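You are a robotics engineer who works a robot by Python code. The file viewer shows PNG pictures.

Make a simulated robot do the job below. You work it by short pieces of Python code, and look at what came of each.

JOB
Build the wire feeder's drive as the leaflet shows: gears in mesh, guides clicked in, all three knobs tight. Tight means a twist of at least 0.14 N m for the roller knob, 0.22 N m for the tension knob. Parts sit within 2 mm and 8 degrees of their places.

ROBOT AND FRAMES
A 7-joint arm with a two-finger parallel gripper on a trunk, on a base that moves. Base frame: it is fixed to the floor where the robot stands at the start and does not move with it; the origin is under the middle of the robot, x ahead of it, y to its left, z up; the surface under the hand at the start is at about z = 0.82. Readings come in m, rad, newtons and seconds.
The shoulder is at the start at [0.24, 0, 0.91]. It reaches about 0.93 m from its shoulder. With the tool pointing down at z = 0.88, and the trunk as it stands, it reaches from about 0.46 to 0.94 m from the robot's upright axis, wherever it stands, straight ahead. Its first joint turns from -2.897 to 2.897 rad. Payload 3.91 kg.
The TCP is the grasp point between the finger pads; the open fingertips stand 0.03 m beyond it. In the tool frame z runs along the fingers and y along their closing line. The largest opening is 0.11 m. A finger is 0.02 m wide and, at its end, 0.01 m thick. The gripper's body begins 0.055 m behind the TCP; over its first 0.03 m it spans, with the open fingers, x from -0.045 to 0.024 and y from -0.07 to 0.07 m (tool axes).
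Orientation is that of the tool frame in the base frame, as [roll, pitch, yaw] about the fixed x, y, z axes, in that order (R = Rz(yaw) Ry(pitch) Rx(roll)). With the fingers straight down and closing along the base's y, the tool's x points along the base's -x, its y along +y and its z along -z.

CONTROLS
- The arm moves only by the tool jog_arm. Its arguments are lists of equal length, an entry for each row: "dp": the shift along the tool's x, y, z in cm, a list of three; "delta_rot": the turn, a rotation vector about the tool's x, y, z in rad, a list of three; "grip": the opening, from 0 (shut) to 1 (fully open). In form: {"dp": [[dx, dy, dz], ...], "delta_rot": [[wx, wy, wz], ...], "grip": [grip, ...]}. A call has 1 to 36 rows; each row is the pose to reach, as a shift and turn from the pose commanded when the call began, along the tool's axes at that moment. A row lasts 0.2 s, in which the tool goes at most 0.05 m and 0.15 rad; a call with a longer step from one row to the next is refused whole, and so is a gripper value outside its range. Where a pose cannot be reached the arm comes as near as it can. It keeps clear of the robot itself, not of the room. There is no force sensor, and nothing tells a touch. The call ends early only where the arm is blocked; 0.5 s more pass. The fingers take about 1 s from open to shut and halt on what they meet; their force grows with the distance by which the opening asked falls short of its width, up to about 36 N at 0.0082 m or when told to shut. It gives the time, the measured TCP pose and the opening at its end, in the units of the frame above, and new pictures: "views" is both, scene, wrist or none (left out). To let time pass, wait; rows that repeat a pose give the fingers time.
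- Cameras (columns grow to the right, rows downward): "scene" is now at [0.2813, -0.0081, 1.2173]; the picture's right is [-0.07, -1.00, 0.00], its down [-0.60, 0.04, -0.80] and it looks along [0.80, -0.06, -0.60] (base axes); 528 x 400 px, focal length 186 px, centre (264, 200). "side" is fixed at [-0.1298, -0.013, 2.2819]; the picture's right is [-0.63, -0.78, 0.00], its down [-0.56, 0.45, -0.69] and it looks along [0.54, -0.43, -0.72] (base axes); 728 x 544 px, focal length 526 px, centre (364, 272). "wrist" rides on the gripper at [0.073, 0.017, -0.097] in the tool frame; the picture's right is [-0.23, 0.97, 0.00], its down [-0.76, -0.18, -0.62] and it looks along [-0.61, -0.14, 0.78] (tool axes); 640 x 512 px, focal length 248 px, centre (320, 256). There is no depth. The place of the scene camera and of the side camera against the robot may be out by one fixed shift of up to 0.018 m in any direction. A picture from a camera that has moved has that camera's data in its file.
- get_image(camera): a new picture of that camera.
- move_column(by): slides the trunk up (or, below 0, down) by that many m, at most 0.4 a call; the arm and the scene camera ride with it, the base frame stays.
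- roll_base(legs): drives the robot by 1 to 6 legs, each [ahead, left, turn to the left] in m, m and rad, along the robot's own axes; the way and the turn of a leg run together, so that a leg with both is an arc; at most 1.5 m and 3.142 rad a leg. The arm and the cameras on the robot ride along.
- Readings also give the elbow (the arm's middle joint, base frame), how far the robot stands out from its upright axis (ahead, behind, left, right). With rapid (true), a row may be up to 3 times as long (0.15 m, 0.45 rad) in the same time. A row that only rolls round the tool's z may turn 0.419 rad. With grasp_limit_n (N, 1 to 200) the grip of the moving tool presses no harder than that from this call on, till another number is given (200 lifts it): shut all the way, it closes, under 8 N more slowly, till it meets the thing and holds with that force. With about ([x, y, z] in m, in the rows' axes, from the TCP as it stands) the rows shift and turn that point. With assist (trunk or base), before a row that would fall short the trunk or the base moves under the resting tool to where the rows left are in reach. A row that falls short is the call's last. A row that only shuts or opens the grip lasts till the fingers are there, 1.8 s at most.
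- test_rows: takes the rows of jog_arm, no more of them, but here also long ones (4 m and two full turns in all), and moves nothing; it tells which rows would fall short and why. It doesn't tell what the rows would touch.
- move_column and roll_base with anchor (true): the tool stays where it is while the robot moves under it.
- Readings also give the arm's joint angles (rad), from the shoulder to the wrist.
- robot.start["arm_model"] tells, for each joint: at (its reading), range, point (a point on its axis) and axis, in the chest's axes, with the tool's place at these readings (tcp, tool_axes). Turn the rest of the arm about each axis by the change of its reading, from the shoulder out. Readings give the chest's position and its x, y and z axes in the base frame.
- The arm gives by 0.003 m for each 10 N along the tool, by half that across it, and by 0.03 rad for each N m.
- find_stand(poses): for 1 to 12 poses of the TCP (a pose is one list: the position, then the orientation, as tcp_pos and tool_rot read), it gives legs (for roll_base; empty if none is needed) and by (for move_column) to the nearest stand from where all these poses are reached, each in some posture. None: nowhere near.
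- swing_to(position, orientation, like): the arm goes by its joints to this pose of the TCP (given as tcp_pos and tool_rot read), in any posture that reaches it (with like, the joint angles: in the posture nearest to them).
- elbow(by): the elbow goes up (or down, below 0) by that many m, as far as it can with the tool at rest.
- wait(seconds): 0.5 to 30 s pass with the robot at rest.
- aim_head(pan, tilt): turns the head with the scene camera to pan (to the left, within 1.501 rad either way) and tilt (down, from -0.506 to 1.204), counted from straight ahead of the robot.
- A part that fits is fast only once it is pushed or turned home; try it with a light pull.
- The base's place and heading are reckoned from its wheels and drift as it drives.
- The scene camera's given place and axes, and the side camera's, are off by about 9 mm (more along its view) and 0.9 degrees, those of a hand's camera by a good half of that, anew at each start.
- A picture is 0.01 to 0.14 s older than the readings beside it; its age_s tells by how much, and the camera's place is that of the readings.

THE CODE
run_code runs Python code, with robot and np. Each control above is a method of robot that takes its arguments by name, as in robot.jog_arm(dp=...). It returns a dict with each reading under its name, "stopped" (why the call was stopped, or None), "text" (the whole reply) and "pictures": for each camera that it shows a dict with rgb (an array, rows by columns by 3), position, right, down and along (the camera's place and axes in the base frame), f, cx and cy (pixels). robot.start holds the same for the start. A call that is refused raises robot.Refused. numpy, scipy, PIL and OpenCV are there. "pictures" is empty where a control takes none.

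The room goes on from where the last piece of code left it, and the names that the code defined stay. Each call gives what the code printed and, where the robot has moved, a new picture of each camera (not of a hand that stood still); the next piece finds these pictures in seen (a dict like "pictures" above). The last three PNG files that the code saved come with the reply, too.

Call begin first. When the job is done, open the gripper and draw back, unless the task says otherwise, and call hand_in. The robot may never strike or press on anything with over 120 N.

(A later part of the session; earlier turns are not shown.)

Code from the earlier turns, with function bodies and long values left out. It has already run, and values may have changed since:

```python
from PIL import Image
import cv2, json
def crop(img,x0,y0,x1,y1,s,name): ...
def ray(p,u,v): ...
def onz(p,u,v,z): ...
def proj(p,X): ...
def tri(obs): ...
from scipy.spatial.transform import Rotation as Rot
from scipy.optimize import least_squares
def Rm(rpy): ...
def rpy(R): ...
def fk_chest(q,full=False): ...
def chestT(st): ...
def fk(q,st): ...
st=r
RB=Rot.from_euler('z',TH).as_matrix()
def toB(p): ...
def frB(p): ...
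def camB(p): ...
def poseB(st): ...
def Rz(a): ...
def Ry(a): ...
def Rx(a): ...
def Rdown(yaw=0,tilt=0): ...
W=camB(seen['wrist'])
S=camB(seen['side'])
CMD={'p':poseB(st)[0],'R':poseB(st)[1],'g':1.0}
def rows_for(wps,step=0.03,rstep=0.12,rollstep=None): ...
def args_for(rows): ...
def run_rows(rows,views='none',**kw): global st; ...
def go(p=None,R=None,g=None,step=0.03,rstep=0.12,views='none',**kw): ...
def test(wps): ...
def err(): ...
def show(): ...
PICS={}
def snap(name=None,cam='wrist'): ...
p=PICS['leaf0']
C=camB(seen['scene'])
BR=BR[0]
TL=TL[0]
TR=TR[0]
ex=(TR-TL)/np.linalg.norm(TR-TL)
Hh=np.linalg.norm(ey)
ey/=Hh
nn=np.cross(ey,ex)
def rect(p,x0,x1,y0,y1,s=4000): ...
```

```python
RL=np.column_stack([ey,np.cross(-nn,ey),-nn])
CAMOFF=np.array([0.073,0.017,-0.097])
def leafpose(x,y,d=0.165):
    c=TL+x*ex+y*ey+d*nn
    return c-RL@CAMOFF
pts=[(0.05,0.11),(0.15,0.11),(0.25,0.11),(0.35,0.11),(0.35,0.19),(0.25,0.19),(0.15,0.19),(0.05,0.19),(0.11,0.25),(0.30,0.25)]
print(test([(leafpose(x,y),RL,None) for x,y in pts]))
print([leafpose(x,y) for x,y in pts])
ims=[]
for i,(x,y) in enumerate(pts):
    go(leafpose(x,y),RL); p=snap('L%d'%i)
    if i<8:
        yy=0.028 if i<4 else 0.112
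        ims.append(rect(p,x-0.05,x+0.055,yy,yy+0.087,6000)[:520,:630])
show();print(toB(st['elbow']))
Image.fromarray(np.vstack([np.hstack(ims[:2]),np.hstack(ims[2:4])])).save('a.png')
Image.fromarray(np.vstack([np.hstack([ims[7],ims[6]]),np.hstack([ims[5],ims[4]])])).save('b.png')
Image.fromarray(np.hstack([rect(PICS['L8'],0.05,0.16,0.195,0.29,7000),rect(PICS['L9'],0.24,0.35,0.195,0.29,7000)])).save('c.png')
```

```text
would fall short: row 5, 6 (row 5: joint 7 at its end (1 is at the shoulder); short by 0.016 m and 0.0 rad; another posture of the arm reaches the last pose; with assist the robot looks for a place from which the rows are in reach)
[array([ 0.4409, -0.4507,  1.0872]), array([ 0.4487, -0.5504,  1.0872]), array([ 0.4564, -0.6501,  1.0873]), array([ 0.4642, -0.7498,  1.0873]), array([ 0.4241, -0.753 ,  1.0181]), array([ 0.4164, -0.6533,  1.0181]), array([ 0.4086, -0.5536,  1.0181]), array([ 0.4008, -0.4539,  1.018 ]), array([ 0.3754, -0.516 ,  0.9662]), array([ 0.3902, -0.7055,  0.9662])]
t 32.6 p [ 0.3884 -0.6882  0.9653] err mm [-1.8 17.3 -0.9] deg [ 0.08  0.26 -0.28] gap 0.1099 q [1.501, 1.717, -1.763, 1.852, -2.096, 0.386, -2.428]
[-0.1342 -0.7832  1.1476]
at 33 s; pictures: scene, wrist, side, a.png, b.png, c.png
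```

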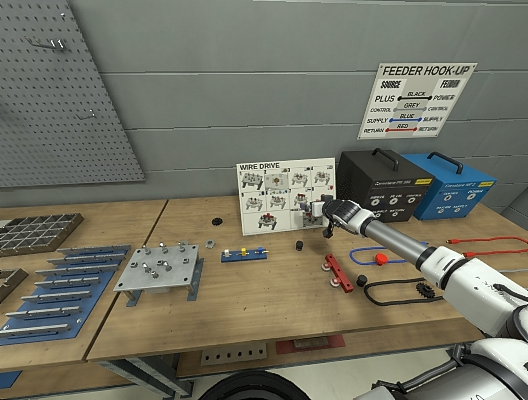

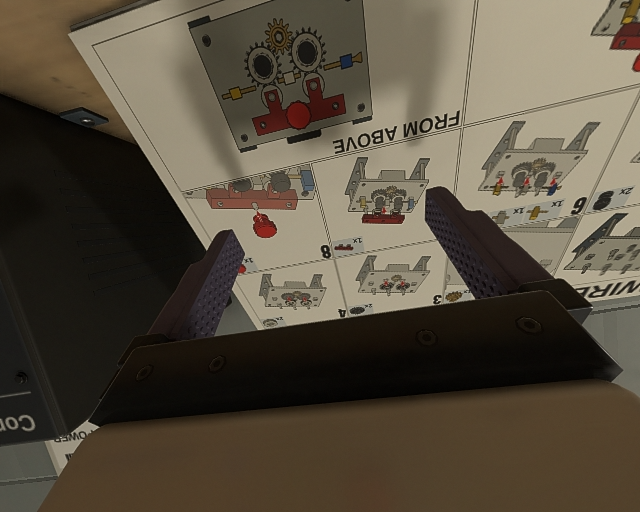

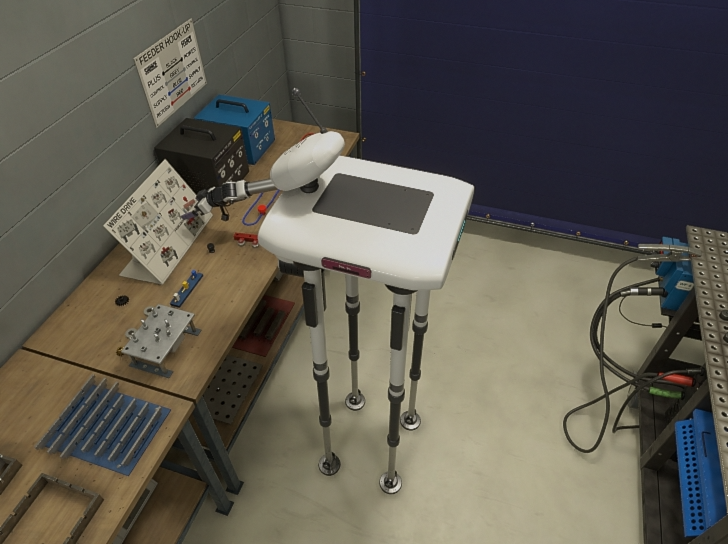

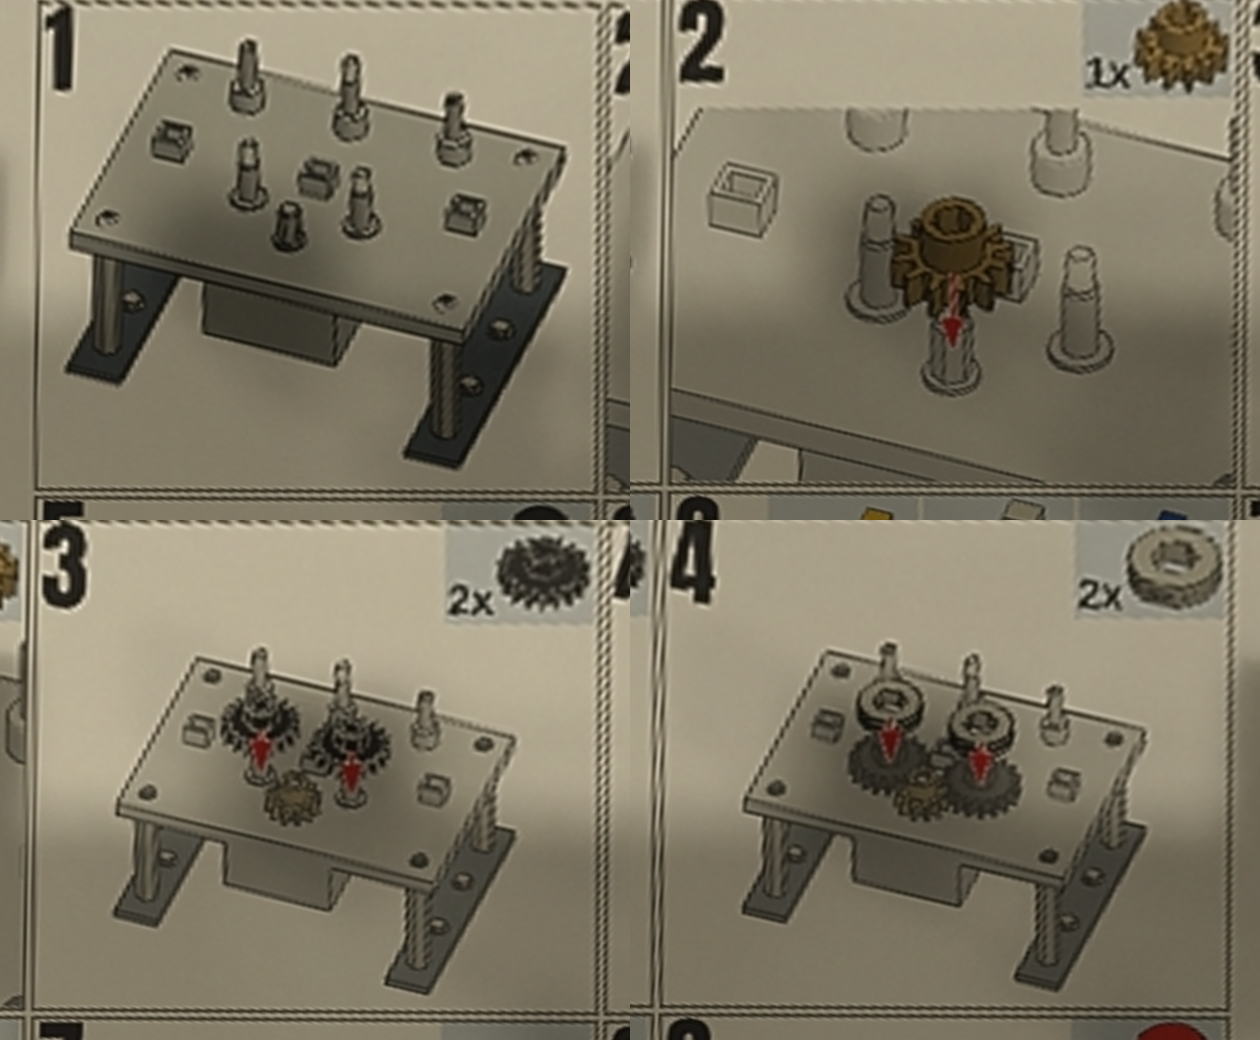

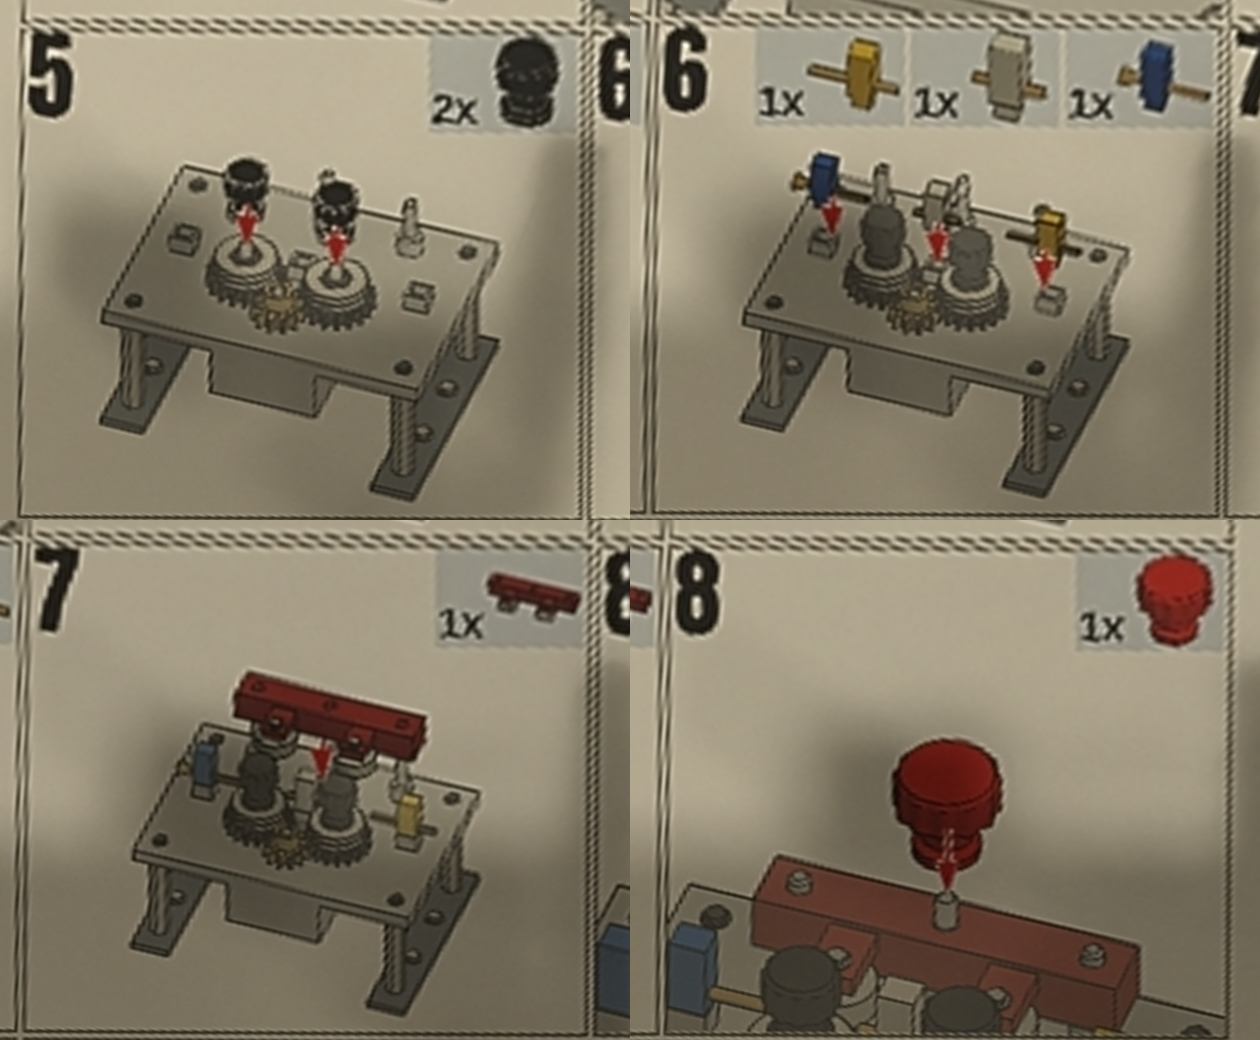

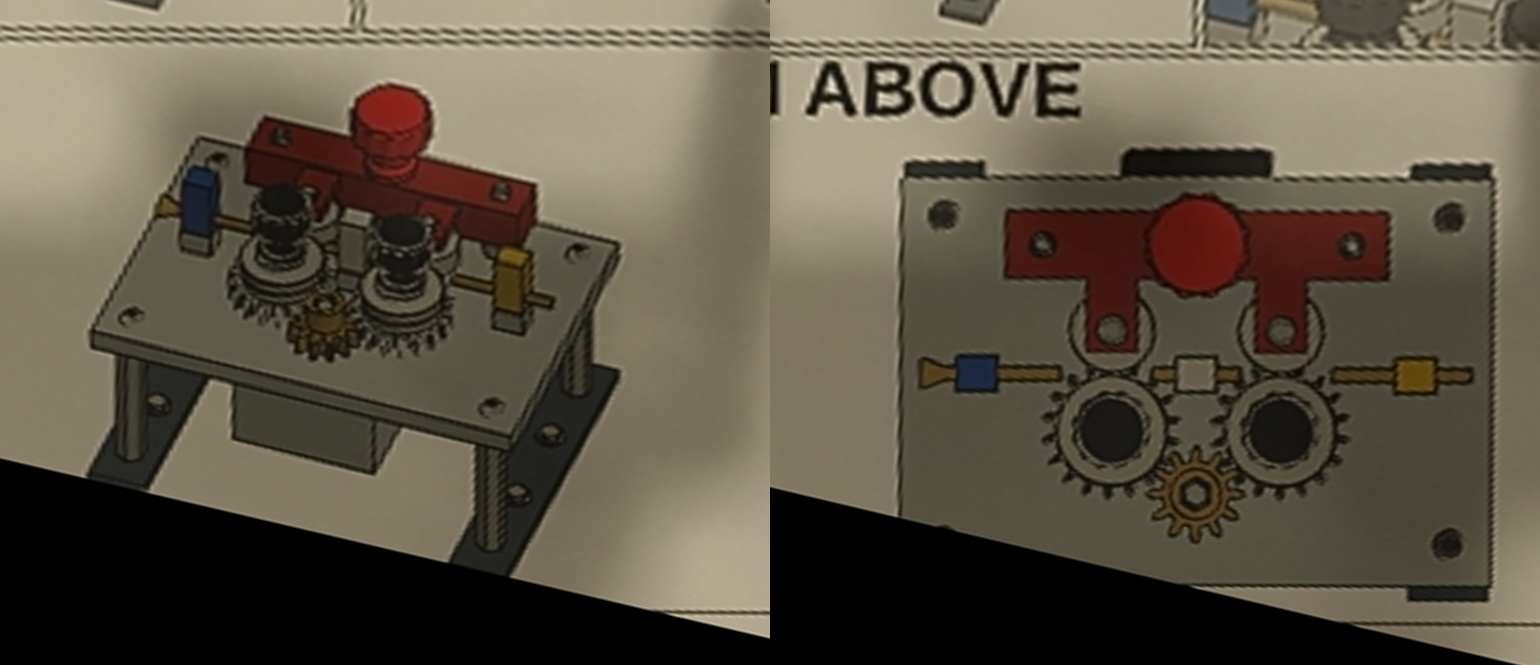

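```python
def sync():
    CMD['p'],CMD['R']=poseB(st)
sync()
wp=[([0.28,-0.6,1.05],Rdown(0,-45),None),([0.2,-0.35,1.08],Rdown(0,0),None),([0.22,-0.15,1.02],Rdown(0,0),None)]
print(test(wp))
r=run_rows(rows_for(wp));show();print(r['text'])
r=robot.wait(seconds=1.0);st=r;show()
p=snap('P0')
Image.fromarray(cv2.resize(p['rgb'][:330][::-1,::-1],None,fx=2.4,fy=2.4,interpolation=cv2.INTER_CUBIC)).save('a.png')
```

```text
every row is in reach
t 38.0 p [ 0.2187 -0.1509  1.0195] err mm [-1.3 -0.9 -0.5] deg [-0.15 -0.29 -0.08] gap 0.1099 q [0.328, 1.876, -1.496, 1.768, -1.26, 1.583, -1.686]
time: 38.0
tcp_pos: [1.1307, -0.1087, 1.0195]
tool_rot: [-3.139, 0.005, -2.553]
finger_gap: 0.1099
joint angles: [0.328, 1.876, -1.496, 1.768, -1.26, 1.583, -1.686]
elbow: [1.2623, -0.4423, 1.2081]
joints allow a turn about the tool's z of: [4.712, -1.222]
trunk travel left (down, up): [-0.615, 0.068]
robot x, y, heading: [0.7427, -0.7051, 0.594]
stands out: [0.696, 0.34, 0.346, 0.34]
chest position: [0.8587, -0.6217, 1.1006]
chest axes: [[0.8304, 0.5572, 0.0], [-0.5572, 0.8304, 0.0], [0.0, 0.0, 1.0]]
head pan, tilt: [-0.073, 0.646]
t 39.0 p [ 0.2187 -0.1509  1.0196] err mm [-1.3 -0.9 -0.4] deg [-0.15 -0.29 -0.08] gap 0.1099 q [0.328, 1.878, -1.496, 1.768, -1.258, 1.583, -1.686]
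at 39 s; pictures: scene, wrist, side, a.png
```

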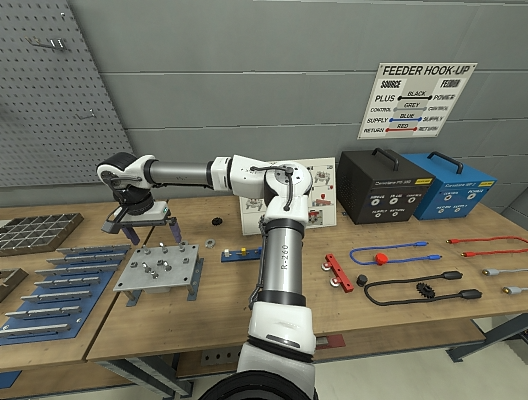

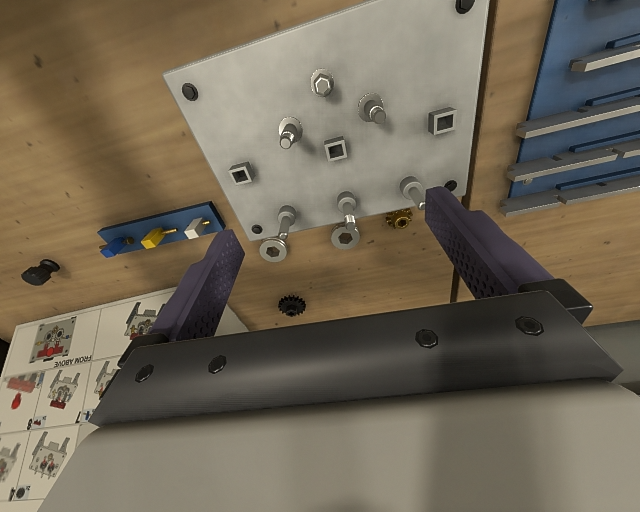

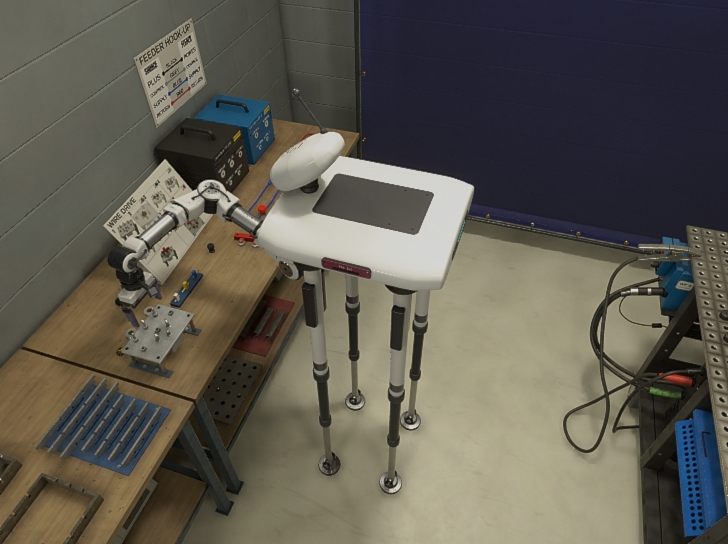

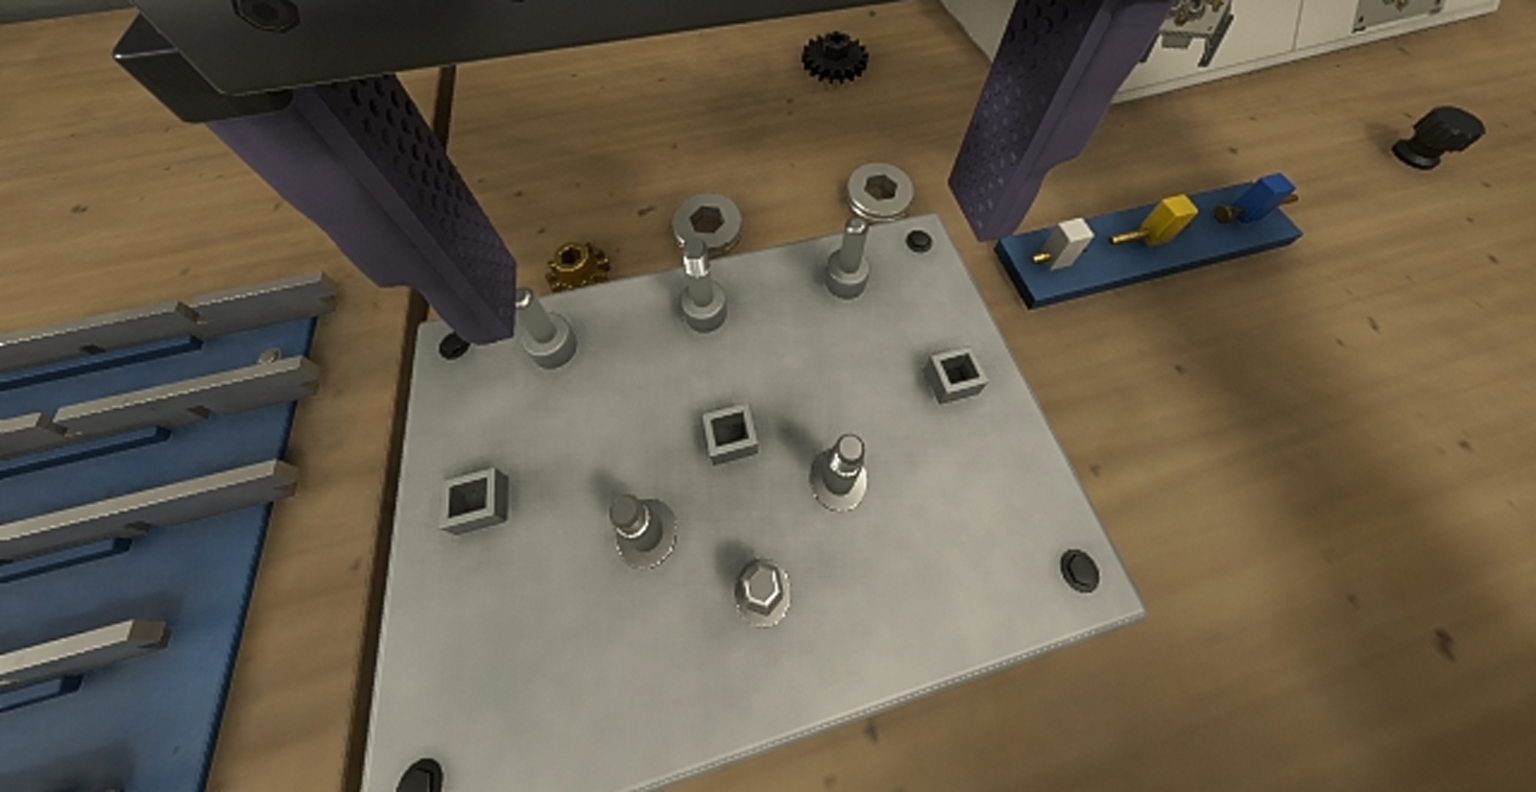

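```python
_run_rows=run_rows
def run_rows(rows,views='none',**kw):
    global st
    while rows:
        n=min(36,len(rows))
        for i in range(n):
            if Rot.from_matrix(CMD['R'].T@rows[i][1]).magnitude()>2.8: n=i;break
        ch,rows=rows[:n],rows[n:]
        a=args_for(ch)
        r=robot.jog_arm(**a,**kw); st=r
        CMD['p'],CMD['R'],CMD['g']=ch[-1]
        first=r['text'].split('time:')[0].strip()
        if r['stopped'] or first or 'short' in r['text']:
            print('STOPPED',r['stopped'],r['text']); sync()
            raise RuntimeError('stopped')
    return r
views=[(0,0,[0.20,-0.13,1.06]),(30,0,[0.21,-0.13,1.02]),(55,0,[0.20,-0.14,1.04]),(0,-15,[0.2,-0.10,1.02]),(0,12,[0.22,-0.16,1.03]),(-45,0,[0.2,-0.14,1.02]),(-90,0,[0.2,-0.13,1.02]),(-90,15,[0.22,-0.13,1.06]),(-135,0,[0.2,-0.13,1.02]),(-180,0,[0.19,-0.13,1.02]),(-180,-12,[0.18,-0.11,1.06]),(-225,0,[0.2,-0.13,1.02]),(-255,0,[0.2,-0.13,1.04])]
for i,(y,t,pp) in enumerate(views):
    wp=[(pp,Rdown(y,t),None)]
    tx=test(wp)
    if 'every row' not in tx: print(i,tx);continue
    run_rows(rows_for(wp)); st=robot.wait(seconds=0.5); show(); snap('C%d'%i)
def sheet(names,name,cols=3,rows=340,s=0.8):
    ims=[cv2.resize(PICS[n]['rgb'][:rows][::-1,::-1],None,fx=s,fy=s,interpolation=cv2.INTER_AREA if s<1 else cv2.INTER_CUBIC) for n in names]
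    while len(ims)%cols: ims.append(ims[0]*0)
    Image.fromarray(np.vstack([np.hstack(ims[i:i+cols]) for i in range(0,len(ims),cols)])).save(name)
CN=[n for n in PICS if n[0]=='C'];sheet(CN,'a.png')
```

```text
t 40.4 p [ 0.1988 -0.1313  1.0607] err mm [-1.2 -1.3  0.7] deg [-0.15 -0.29 -0.08] gap 0.1099 q [0.283, 1.932, -1.438, 1.744, -1.196, 1.634, -1.644]
t 42.2 p [ 0.2076 -0.1302  1.0202] err mm [-2.4 -0.2  0.2] deg [ 0.06 -0.17  0.06] gap 0.1099 q [0.274, 1.826, -1.457, 1.756, -1.3, 1.63, -2.162]
t 43.9 p [ 0.1979 -0.1399  1.0389] err mm [-2.1  0.1 -1.1] deg [ 0.16 -0.07 -0.13] gap 0.1099 q [0.3, 1.813, -1.388, 1.791, -1.295, 1.688, -2.569]
t 46.5 p [ 0.1983 -0.1004  1.0213] err mm [-1.7 -0.4  1.3] deg [0.03 0.05 0.04] gap 0.1099 q [0.209, 1.908, -1.508, 1.869, -1.491, 1.555, -1.473]
t 48.2 p [ 0.2187 -0.1604  1.0294] err mm [-1.3 -0.4 -0.6] deg [-0.09 -0.08  0.17] gap 0.1099 q [0.314, 1.782, -1.435, 1.641, -1.143, 1.735, -1.759]
t 50.4 p [ 0.198  -0.141   1.0196] err mm [-2.  -1.  -0.4] deg [ 0.02 -0.19  0.22] gap 0.1099 q [0.316, 1.922, -1.52, 1.812, -1.222, 1.534, -0.859]
t 52.8 p [ 0.1994 -0.1311  1.0191] err mm [-0.6 -1.1 -0.9] deg [-0.11 -0.03  0.07] gap 0.1099 q [0.281, 1.897, -1.508, 1.782, -1.239, 1.564, -0.063]
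t 54.3 p [ 0.2187 -0.1291  1.0602] err mm [-1.3  0.9  0.2] deg [ 0.01 -0.25  0.12] gap 0.1099 q [0.408, 1.84, -1.37, 1.798, -1.232, 1.438, -0.134]
t 56.5 p [ 0.1982 -0.1303  1.0197] err mm [-1.8 -0.3 -0.3] deg [-0.02 -0.27  0.09] gap 0.1099 q [0.284, 1.918, -1.527, 1.787, -1.225, 1.541, 0.719]
t 58.8 p [ 0.188  -0.1312  1.0205] err mm [-2.  -1.2  0.5] deg [-0.09 -0.17 -0.06] gap 0.1099 q [0.288, 1.89, -1.492, 1.817, -1.246, 1.567, 1.541]
t 60.1 p [ 0.1788 -0.1115  1.0595] err mm [-1.2 -1.5 -0.5] deg [-0.2   0.03  0.04] gap 0.1099 q [0.206, 1.878, -1.443, 1.63, -1.047, 1.698, 1.484]
t 62.3 p [ 0.1977 -0.1305  1.0189] err mm [-2.3 -0.5 -1.1] deg [ 0.02 -0.02  0.02] gap 0.1099 q [0.288, 1.932, -1.539, 1.787, -1.211, 1.522, 2.285]
t 64.1 p [ 0.1979 -0.1301  1.0403] err mm [-2.1 -0.1  0.3] deg [-0.04 -0.28  0.23] gap 0.1099 q [0.288, 1.955, -1.506, 1.77, -1.189, 1.555, 2.798]
at 64 s; pictures: scene, wrist, side, a.png
```

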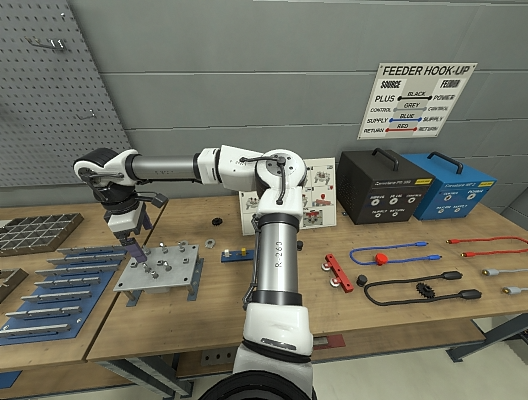

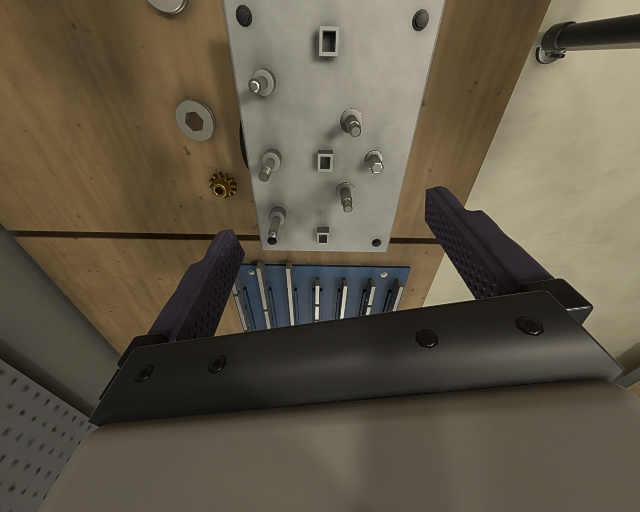

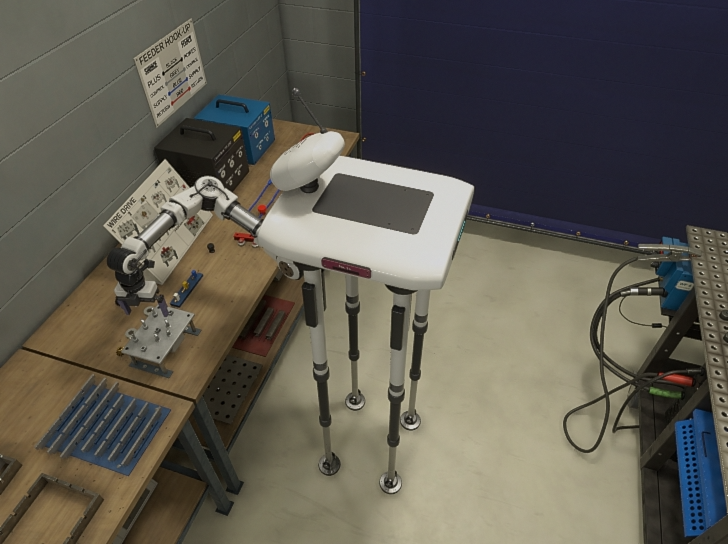

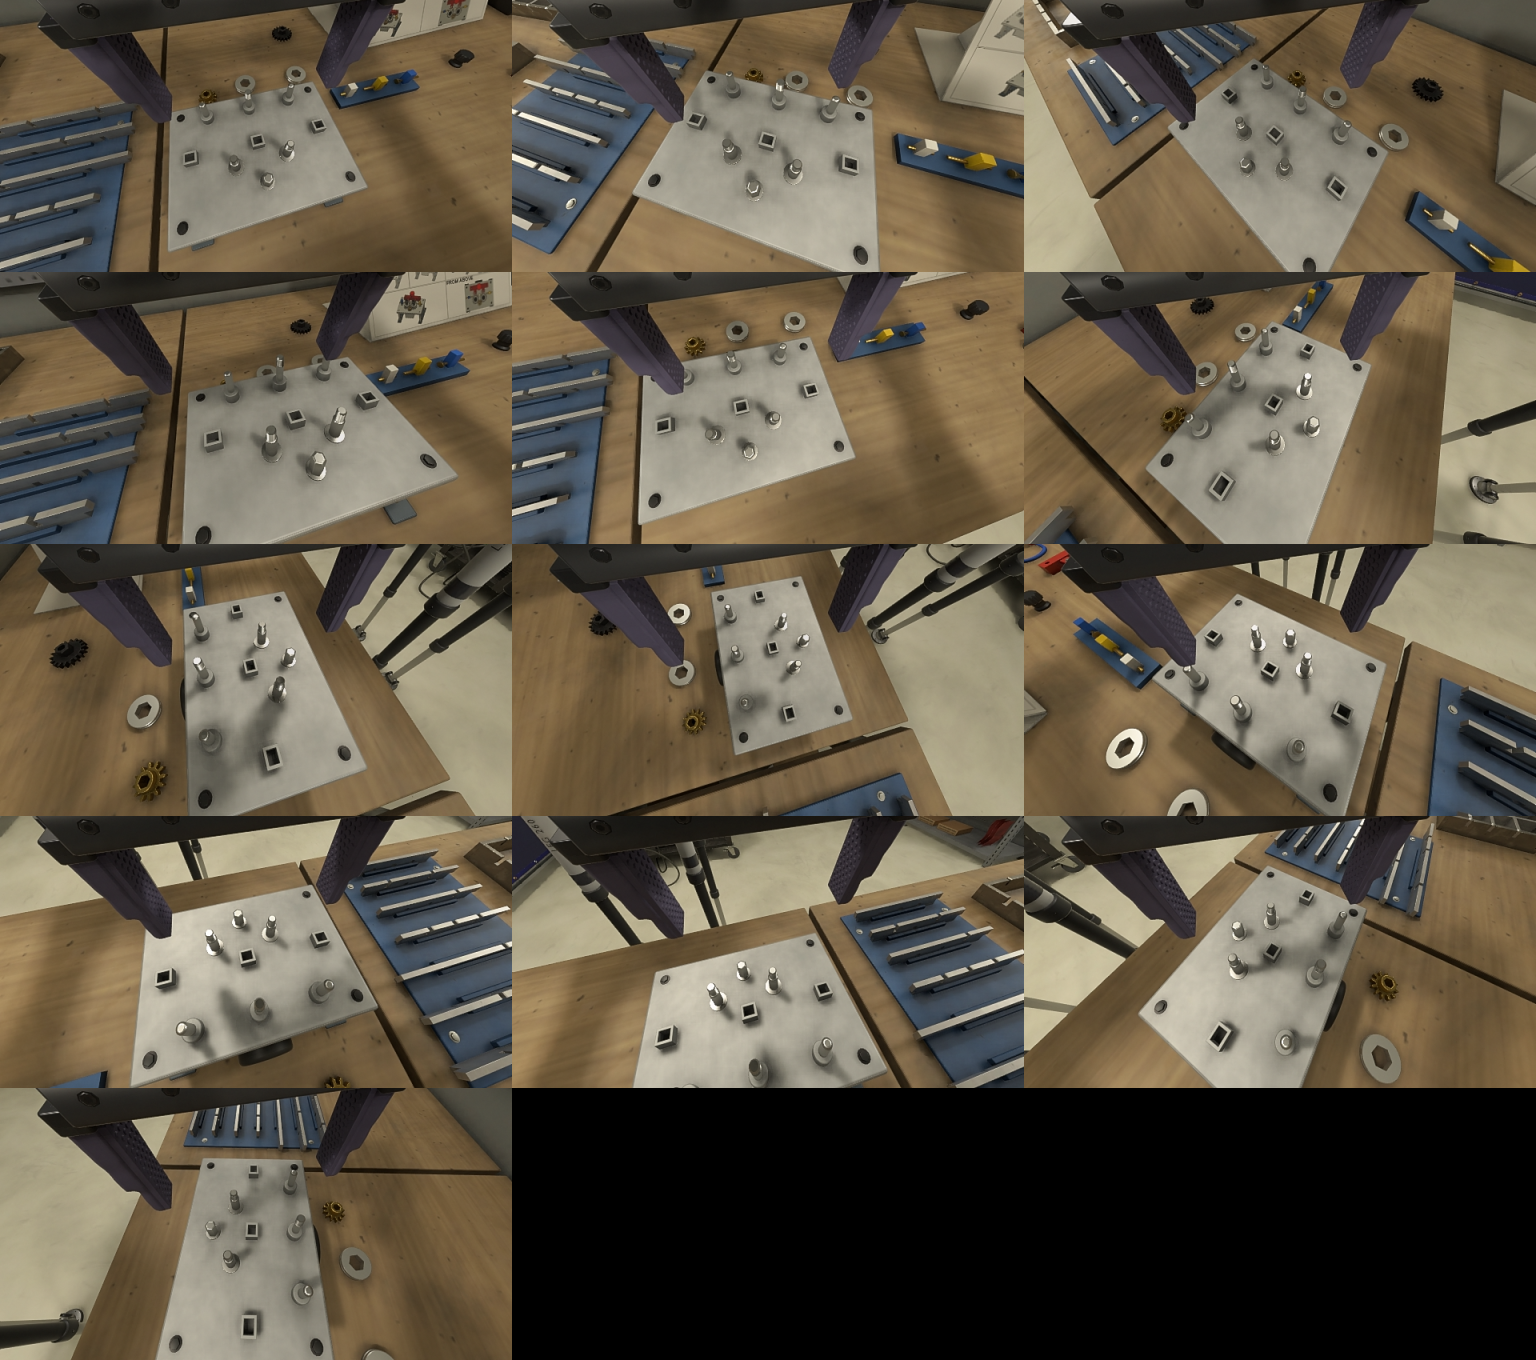

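```python
def ortho(p,cx,cy,z,hx,hy=None,s=4000,interp=cv2.INTER_CUBIC):
    hy=hx if hy is None else hy
    nx=int(round(2*hx*s));ny=int(round(2*hy*s))
    xs=cx+((nx-1)/2-np.arange(nx))/s; ys=cy+((ny-1)/2-np.arange(ny))/s
    X=np.stack([np.repeat(xs[:,None],ny,1),np.repeat(ys[None],nx,0),np.full((nx,ny),z)],-1)
    uv=proj(p,X).astype(np.float32)-0.5
    return cv2.remap(p['rgb'],uv[...,0],uv[...,1],interp)
def grid(ims,cols,name):
    ims=list(ims)
    while len(ims)%cols: ims.append(ims[0]*0)
    Image.fromarray(np.vstack([np.hstack(ims[i:i+cols]) for i in range(0,len(ims),cols)])).save(name)
P0=PICS['P0'];P12=PICS['C12']
print(tri([(P0,190,92),(P12,420,19)]),tri([(P0,257,229.5),(P12,244,16)]),tri([(P0,450,185),(P12,272,240)]),tri([(P0,465,4),(P12,376,242)]))
print(tri([(P0,239,174),(P12,328,42)]),tri([(P0,335,151),(P12,324,162)]),tri([(P0,444,122),(P12,323,237)]))
grid([ortho(PICS[n],0.2,-0.135,0.9,0.095,0.125,1500) for n in CN],4,'a.png')
```

```text
(array([ 0.14  , -0.2251,  0.9164]), [array([-5.4, -3.6]), array([-5.4,  4.3])]) (array([ 0.2517, -0.222 ,  0.9179]), [array([-3.3, -2. ]), array([-3.6,  4.8])]) (array([ 0.2474, -0.0498,  0.9184]), [array([-2.8, -2. ]), array([-1.5,  2.1])]) (array([ 0.1382, -0.0533,  0.9215]), [array([-5.4, -4.6]), array([-2.7,  2.6])])
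(array([ 0.1973, -0.212 ,  0.9262]), [array([-3. , -1.9]), array([-3.1,  3.1])]) (array([ 0.1965, -0.1368,  0.9279]), [array([-3.3, -2.6]), array([-2.7,  2.6])]) (array([ 0.1941, -0.0632,  0.93  ]), [array([-4.2, -3. ]), array([-2.2,  2.7])])
at 64 s; pictures: a.png
```

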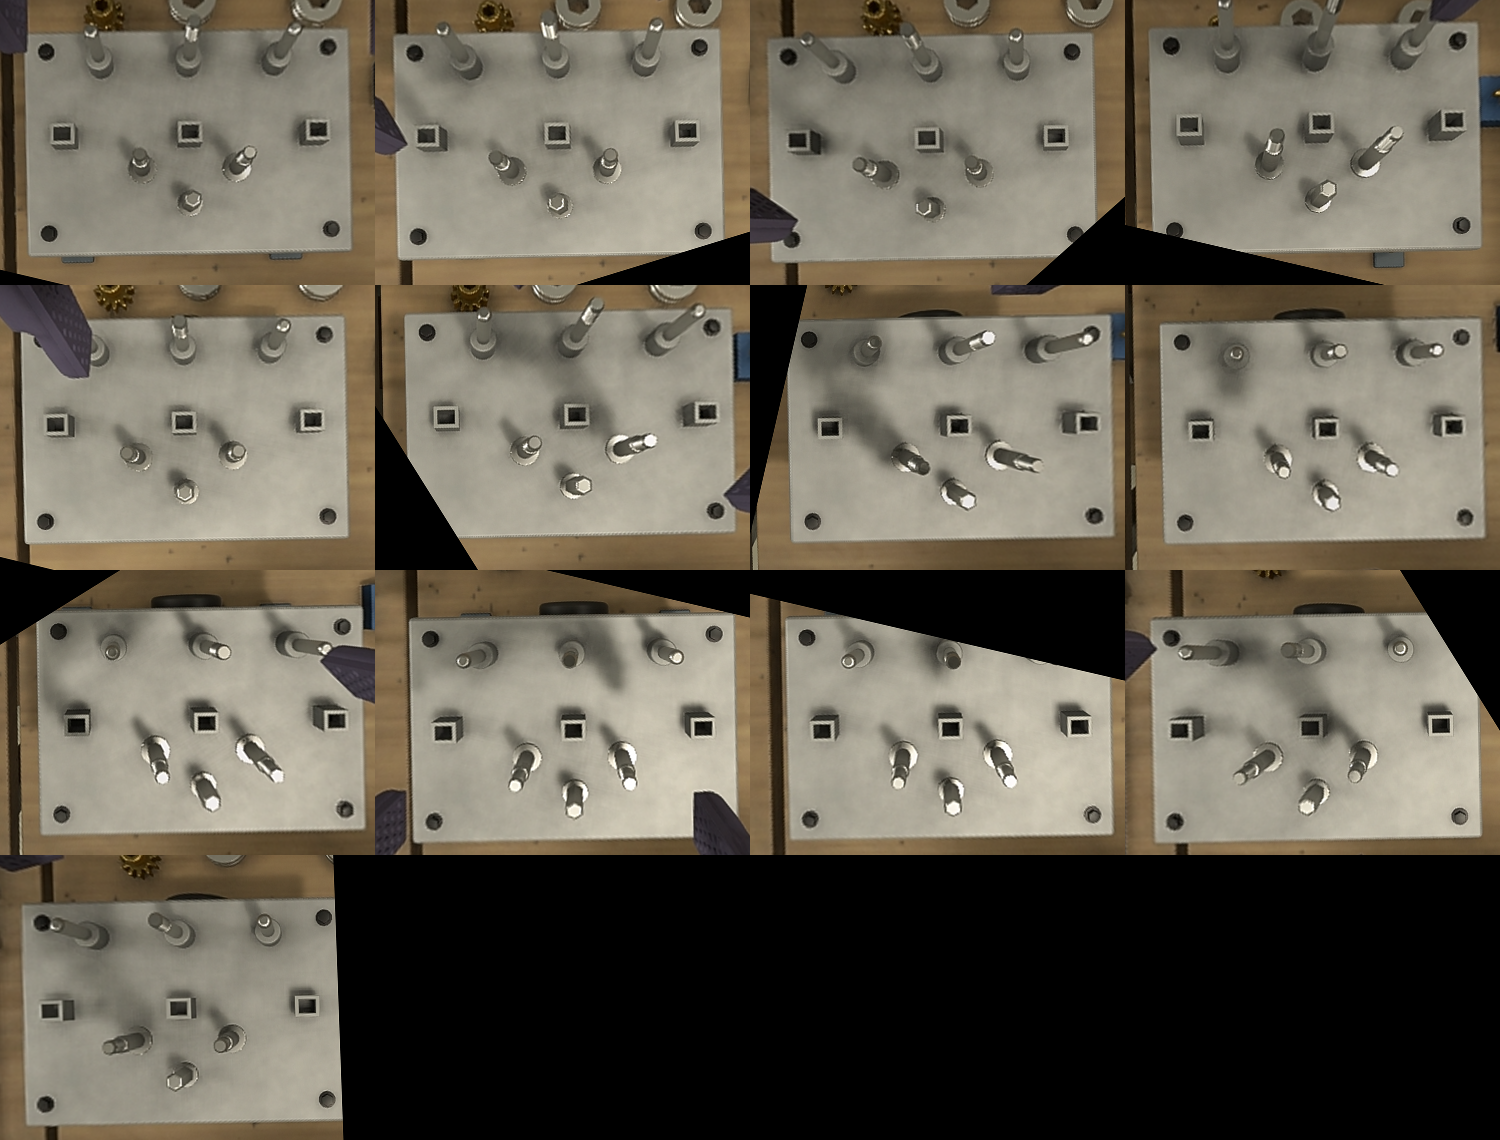

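```python
p=PICS['C0']
RC0=np.mean([PICS[n]['tR'].T@np.column_stack([PICS[n]['right'],PICS[n]['down'],PICS[n]['along']]) for n in CN],0)
RC0=Rot.from_matrix(RC0).as_matrix()
TC0=np.mean([PICS[n]['tR'].T@(PICS[n]['position']-PICS[n]['tp']) for n in CN],0)
print(RC0,TC0,np.std([PICS[n]['tR'].T@(PICS[n]['position']-PICS[n]['tp']) for n in CN],0))
for n in PICS:
    q=PICS[n]
    if 'raw' not in q: q['raw']=(q['position'].copy(),np.column_stack([q['right'],q['down'],q['along']]))
# manual seeds from the grid picture (cell px)
seeds={'C0':[(46,52),(328,46),(49,233),(331,229),(63,133),(191,131),(318,129)],
'C1':[(413,53),(699,47),(418,236),(703,231),(427,136),(557,133),(687,131)],
'C2':[(788,57),(1072,51),None,None,(799,141),(927,138),(1056,135)],
'C3':[(1171,46),(1458,40),None,(1461,225),(1189,124),(1322,122),(1454,120)],
'C4':[None,(324,334),(45,521),(328,516),(56,424),(184,421),(313,419)],
'C5':[(427,332),(712,327),None,(715,511),(445,416),(577,414),(707,411)],
'C6':[(809,339),None,(812,522),(1094,516),(829,427),(959,425),(1088,423)],
'C7':[(1182,342),(1461,337),(1185,522),(1465,517),(1200,431),(1327,428),(1454,426)],
'C8':[(58,631),(342,626),(61,815),(345,809),(77,725),(206,722),(336,720)],
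'C9':[(430,639),(714,633),(433,821),None,(443,732),(574,730),(703,728)],
'C10':[(806,637),None,(810,820),(1093,814),(823,729),(951,727),(1079,726)],
'C11':[(1171,637),None,(1174,821),(1460,816),(1180,730),(1310,727),(1440,725)],
'C12':[None,(323,917),(45,1104),(327,1099),(50,1010),(179,1008),(307,1005)]}
OBS=[];ims=[]
for n in CN:
    p=PICS[n]
    for k,sd in enumerate(seeds[n]):
        if sd is None: ims.append(np.zeros((108,108,3),np.uint8));continue
        cx=0.2+(142-sd[1]%285)/1500;cy=-0.135+(187-sd[0]%375)/1500
        im=ortho(p,cx,cy,0.9,0.009,s=6000);g=im.mean(2)
        yy,xx=np.mgrid[:108,:108];rr=np.hypot(yy-53.5,xx-53.5)
        if k<4:
            bg=np.median(g[(rr>44)&(rr<52)]);th=bg*0.68
            m=(g<th).astype(np.uint8)
        else:
            cheb=np.maximum(abs(yy-53.5),abs(xx-53.5))
            bg=np.percentile(g[(cheb>31)&(cheb<42)],70);th=bg*0.72
            m=((g<th)&(cheb<38)).astype(np.uint8)
        m=cv2.morphologyEx(m,cv2.MORPH_OPEN,np.ones((5,5),np.uint8))
        cs,_=cv2.findContours(m,cv2.RETR_EXTERNAL,cv2.CHAIN_APPROX_NONE)
        c=cv2.convexHull(max(cs,key=cv2.contourArea));M=cv2.moments(c);u,v=M['m10']/M['m00'],M['m01']/M['m00']
        im=im.copy();cv2.polylines(im,[c],True,(255,0,0),1);ims.append(im)
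        uv=proj(p,[cx+(53.5-v)/6000,cy+(53.5-u)/6000,0.9]);OBS.append((n,k,uv))
grid(ims,14,'a.png')
def camfrom(p,he,d=np.zeros(6),f=248.0):
    c0,R0=p['raw'];Rt=R0@RC0.T;tp=c0-Rt@TC0
    Rt=Rot.from_rotvec(d[3:]).as_matrix()@Rt;tp=tp+d[:3]
    Rc=Rt@RC0@Rot.from_rotvec(he[3:6]).as_matrix()
    q=dict(p);q.update(position=tp+Rt@(TC0+he[:3]),right=Rc[:,0],down=Rc[:,1],along=Rc[:,2],f=f,tp=tp,tR=Rt);return q
X0=np.array([[.25,-.05,.915],[.25,-.222,.915],[.139,-.05,.915],[.139,-.224,.915],[.196,-.062,.925],[.196,-.137,.925],[.196,-.212,.925]])
def BA(OBS,names,X0,fitf=False,sp=0.0005,sr=0.002,spx=0.3):
    nX=len(X0)
    def un(x): return x[:6],248+x[6],x[7:7+3*nX].reshape(-1,3),x[7+3*nX:].reshape(-1,6)
    by={n:(np.array([k for m,k,uv in OBS if m==n]),np.array([uv for m,k,uv in OBS if m==n])) for n in names}
    def res(x):
        he,f,X,D=un(x);out=[]
        for i,n in enumerate(names):
            q=camfrom(PICS[n],he,D[i],f);out.append(((proj(q,X[by[n][0]])-by[n][1])/spx).ravel())
        out+= [(D[:,:3]/sp).ravel(),(D[:,3:]/sr).ravel(),he[:3]/0.005,he[3:]/0.01,[x[6]/(5 if fitf else 0.001)]]
        return np.concatenate(out)
    x0=np.r_[np.zeros(7),X0.ravel(),np.zeros(6*len(names))]
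    s=least_squares(res,x0,x_scale='jac');s=least_squares(res,s.x,x_scale='jac',loss='soft_l1')
    cov=np.linalg.inv(s.jac.T@s.jac);sd=np.sqrt(np.diag(cov))
    r=res(s.x)[:2*len(OBS)]*spx
    print('rms px',r.std(),'he',s.x[:7],'sd',sd[:7]);return un(s.x)
he,f,X,D=BA(OBS,CN,X0);print(X);print(np.c_[D[:,:3]*1000,np.degrees(D[:,3:])].round(2))
he2,f2,X2,D2=BA(OBS,CN,X0,True);print(f2,X2)
```

```text
[[-0.2268 -0.7618 -0.6068]
 [ 0.9739 -0.1773 -0.1414]
 [ 0.0002 -0.6231  0.7822]] [ 0.0731  0.0169 -0.0961] [0.0012 0.0009 0.0008]
rms px 0.07000503633522615 he [ 0.0018 -0.0044  0.0009 -0.0013  0.003  -0.0032  0.    ] sd [0.0007 0.0005 0.0015 0.0015 0.0037 0.0043 0.001 ]
[[ 0.2517 -0.0482  0.9124]
 [ 0.2557 -0.2258  0.9124]
 [ 0.1371 -0.0507  0.9122]
 [ 0.1412 -0.2285  0.9123]
 [ 0.1966 -0.0613  0.9236]
 [ 0.1984 -0.1383  0.9236]
 [ 0.2001 -0.2153  0.9236]]
[[ 0.51  0.38 -0.46  0.03 -0.05  0.07]
 [-0.53 -0.09 -0.37 -0.    0.01 -0.06]
 [-0.46  0.03 -0.36 -0.    0.05  0.03]
 [ 0.17 -0.16 -0.04 -0.01 -0.01 -0.01]
 [ 0.3  -0.26 -0.15 -0.03 -0.04 -0.01]
 [-0.44  0.33 -0.65  0.02  0.02 -0.03]
 [-0.03  0.06  1.6   0.03  0.01 -0.04]
 [ 0.22 -0.04  0.1  -0.02 -0.03  0.01]
 [-0.34 -0.65  0.32 -0.04  0.04  0.05]
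 [ 0.94  0.65  0.43  0.04 -0.06 -0.  ]
 [-0.08 -0.12  0.33 -0.    0.02  0.04]
 [-0.64  0.69 -0.38  0.01  0.01 -0.03]
 [ 0.7  -0.93  0.53 -0.04 -0.03  0.  ]]
rms px 0.07028673265986027 he [ 0.0019 -0.0043  0.0009 -0.0013  0.0029 -0.0032  0.132 ] sd [0.0007 0.0005 0.0015 0.0015 0.0037 0.0044 0.6282]
248.13195876868576 [[ 0.2517 -0.0482  0.9124]
 [ 0.2557 -0.2258  0.9124]
 [ 0.1371 -0.0507  0.9122]
 [ 0.1412 -0.2285  0.9123]
 [ 0.1966 -0.0613  0.9235]
 [ 0.1984 -0.1383  0.9236]
 [ 0.2001 -0.2153  0.9236]]
at 64 s; pictures: a.png
```

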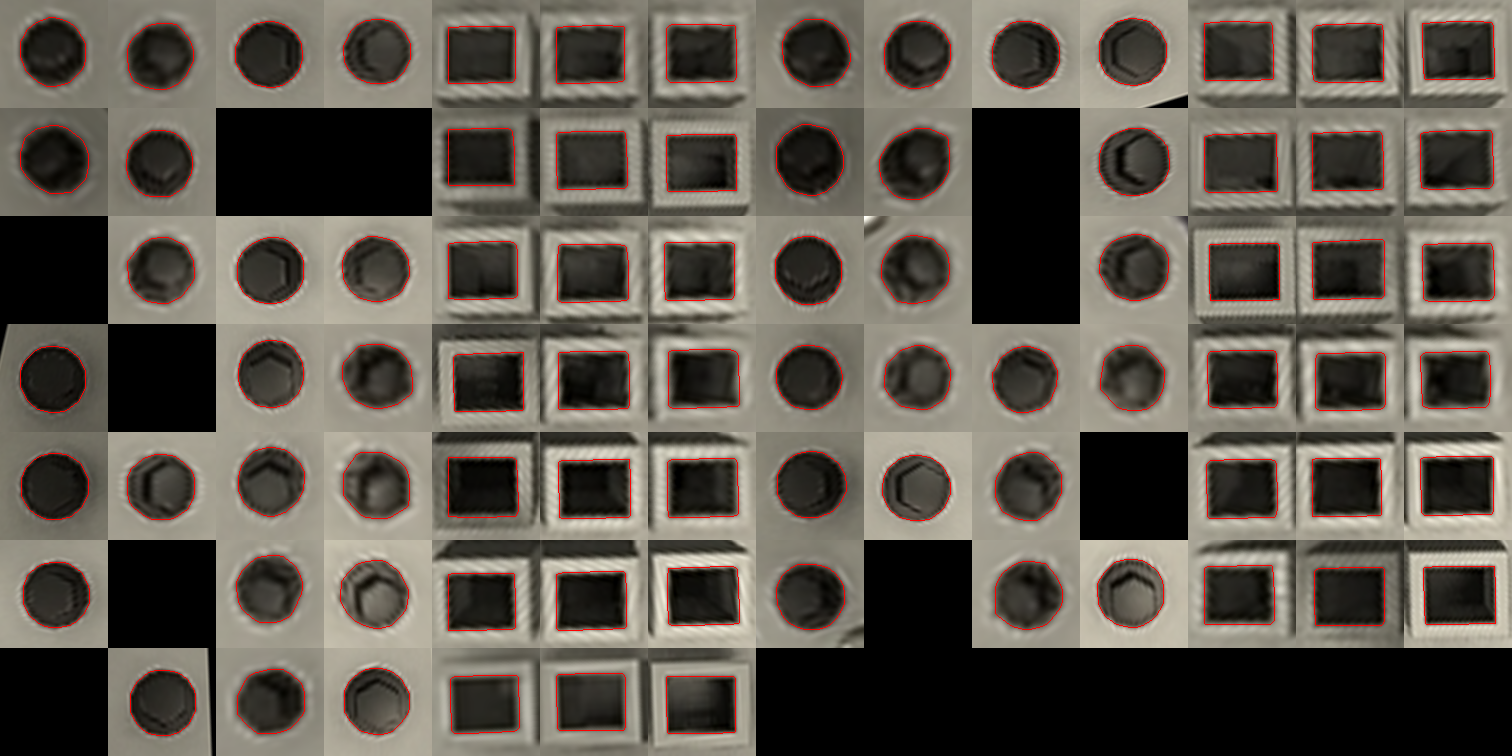

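```python
rows=[]
for i,n in enumerate(CN):
    q=camfrom(PICS[n],he,D[i]);q0=camfrom(PICS[n],he);y,t,pp=views[i]
    rv=lambda A,B:np.degrees(Rot.from_matrix(A@B.T).as_rotvec())
    rows.append(np.r_[(q['tp']-pp)*1000,rv(q['tR'],Rdown(y,t)),(q['tp']-PICS[n]['tp'])*1000,rv(q['tR'],PICS[n]['tR']),(q0['tp']-pp)*1000])
rows=np.array(rows);print(rows.round(2));print(rows.mean(0).round(2));print(rows.std(0).round(2))
r=robot.get_image(camera='wrist');print(r.keys(),r['text'])
for i in range(4):
    r=robot.get_image(camera='wrist');print(r['pictures']['wrist']['position'],r['pictures']['wrist']['right'],r.get('tcp_pos'))
```

```text
[[-2.4  -1.49  0.58 -0.06 -0.27 -0.07 -1.25 -0.16 -0.12  0.09  0.02  0.01 -2.91 -1.87  1.04]
 [-1.95 -1.04  0.2   0.09 -0.06  0.12  0.49 -0.85 -0.    0.04  0.1   0.06 -1.43 -0.95  0.56]
 [-2.54 -0.64 -0.47  0.25 -0.09 -0.09 -0.49 -0.76  0.63  0.09 -0.02  0.04 -2.08 -0.66 -0.11]
 [-1.71 -1.3   0.44 -0.05  0.03  0.07  0.02 -0.92 -0.86 -0.09 -0.02  0.03 -1.88 -1.14  0.49]
 [-1.94 -0.96  0.04 -0.13 -0.08  0.18 -0.67 -0.55  0.64 -0.04  0.01  0.02 -2.24 -0.7   0.19]
 [-2.04 -1.24 -0.1   0.04 -0.17  0.14 -0.07 -0.23  0.3   0.02  0.01 -0.08 -1.6  -1.57  0.55]
 [-1.47 -1.06 -0.12 -0.19 -0.1   0.13 -0.84  0.03  0.78 -0.08 -0.07  0.07 -1.44 -1.12 -1.72]
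 [-1.6  -1.15 -0.14  0.04 -0.28  0.09 -0.34 -2.03 -0.34  0.03 -0.02 -0.03 -1.82 -1.11 -0.25]
 [-1.79 -1.29 -0.21 -0.13 -0.17  0.01 -0.01 -0.99  0.09 -0.11  0.1  -0.09 -1.45 -0.64 -0.53]
 [-2.33 -1.77  0.07  0.04 -0.28 -0.01 -0.33 -0.6  -0.43  0.13 -0.11  0.05 -3.27 -2.43 -0.36]
 [-2.18 -2.34 -0.36 -0.26 -0.14  0.04 -0.96 -0.82  0.14 -0.06 -0.17  0.   -2.1  -2.21 -0.69]
 [-2.25 -1.71 -0.17  0.13  0.09 -0.04  0.01 -1.23  0.93  0.11  0.11 -0.07 -1.61 -2.4   0.21]
 [-2.84 -1.   -0.8  -0.07 -0.41  0.23 -0.72 -0.92 -1.1  -0.03 -0.13 -0.   -3.55 -0.07 -1.33]]
[-2.08 -1.31 -0.08 -0.02 -0.15  0.06 -0.4  -0.77  0.05  0.01 -0.01  0.   -2.11 -1.3  -0.15]
[0.38 0.42 0.35 0.14 0.13 0.09 0.47 0.5  0.6  0.08 0.09 0.05 0.68 0.71 0.76]
dict_keys(['stopped', 'text', 'taken', 'pictures']) taken
[ 1.1442 -0.1648  1.1348] [-0.8098 -0.5866 -0.0068] None
[ 1.1442 -0.1648  1.1348] [-0.8098 -0.5866 -0.0068] None
[ 1.1442 -0.1648  1.1348] [-0.8098 -0.5866 -0.0068] None
[ 1.1442 -0.1648  1.1348] [-0.8098 -0.5866 -0.0068] None
at 64 s; pictures: none, as the robot has not moved
```

```python
HE=he.copy()
for i,n in enumerate(CN): PICS[n]=camfrom(PICS[n],HE,D[i])
dth=np.radians(1.295);o=np.array([X[4:,0].mean(),X[4:,1].mean(),0]);Rn=Rz(dth)
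T=lambda p:(np.array(p)-o)@Rn
OB=frB(o);RB=RB@Rn
for n,q in PICS.items():
    if n not in CN: q=camfrom(q,HE)
    q=dict(q);q['position']=T(q['position']);q['tp']=T(q['tp']);q['tR']=Rn.T@q['tR']
    for k in ('right','down','along'): q[k]=q[k]@Rn
    q['raw']=(T(q['raw'][0]),Rn.T@q['raw'][1]);PICS[n]=q
XF=T(X);print(XF)
CMD['p']=T(CMD['p']+np.array([-0.0021,-0.0013,-0.0001]));CMD['R']=Rn.T@Rot.from_rotvec(np.radians([-0.02,-0.15,0.06])).as_matrix()@CMD['R']
def snap(name=None,cam='wrist'):
    r=robot.get_image(camera=cam)
    p=camB(r['pictures'][cam]); p['gap']=st['finger_gap'];p['cmd']=(CMD['p'].copy(),CMD['R'].copy())
    if cam=='wrist':
        p['raw']=(p['position'].copy(),np.column_stack([p['right'],p['down'],p['along']]));p=camfrom(p,HE)
    if name: PICS[name]=p
    return p
def stack(names,cx,cy,z,h,s):
    ims=np.array([ortho(PICS[n],cx,cy,z,h,s=s) for n in names]).astype(float)
    ims[ims.sum(-1)==0]=np.nan
    return np.nan_to_num(np.nanmedian(ims,0)).astype(np.uint8)
import warnings;warnings.filterwarnings('ignore')
def txt(im,t,c=(255,255,0)):
    im=np.ascontiguousarray(im);cv2.putText(im,t,(3,14),cv2.FONT_HERSHEY_SIMPLEX,0.5,c,1);return im
ims=[]
for z in [0.912,0.915,0.924,0.93,0.936,0.94,0.944,0.948,0.952,0.956,0.962,0.97]:
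    ims.append(txt(stack(CN,0.003,0,z,0.065,3000),str(z)))
grid(ims,4,'a.png')
```

```text
[[ 0.0554  0.0889  0.9124]
 [ 0.0554 -0.0888  0.9124]
 [-0.0593  0.089   0.9122]
 [-0.0592 -0.0889  0.9123]
 [-0.      0.077   0.9236]
 [ 0.     -0.      0.9236]
 [ 0.     -0.077   0.9236]]
at 64 s; pictures: a.png
```

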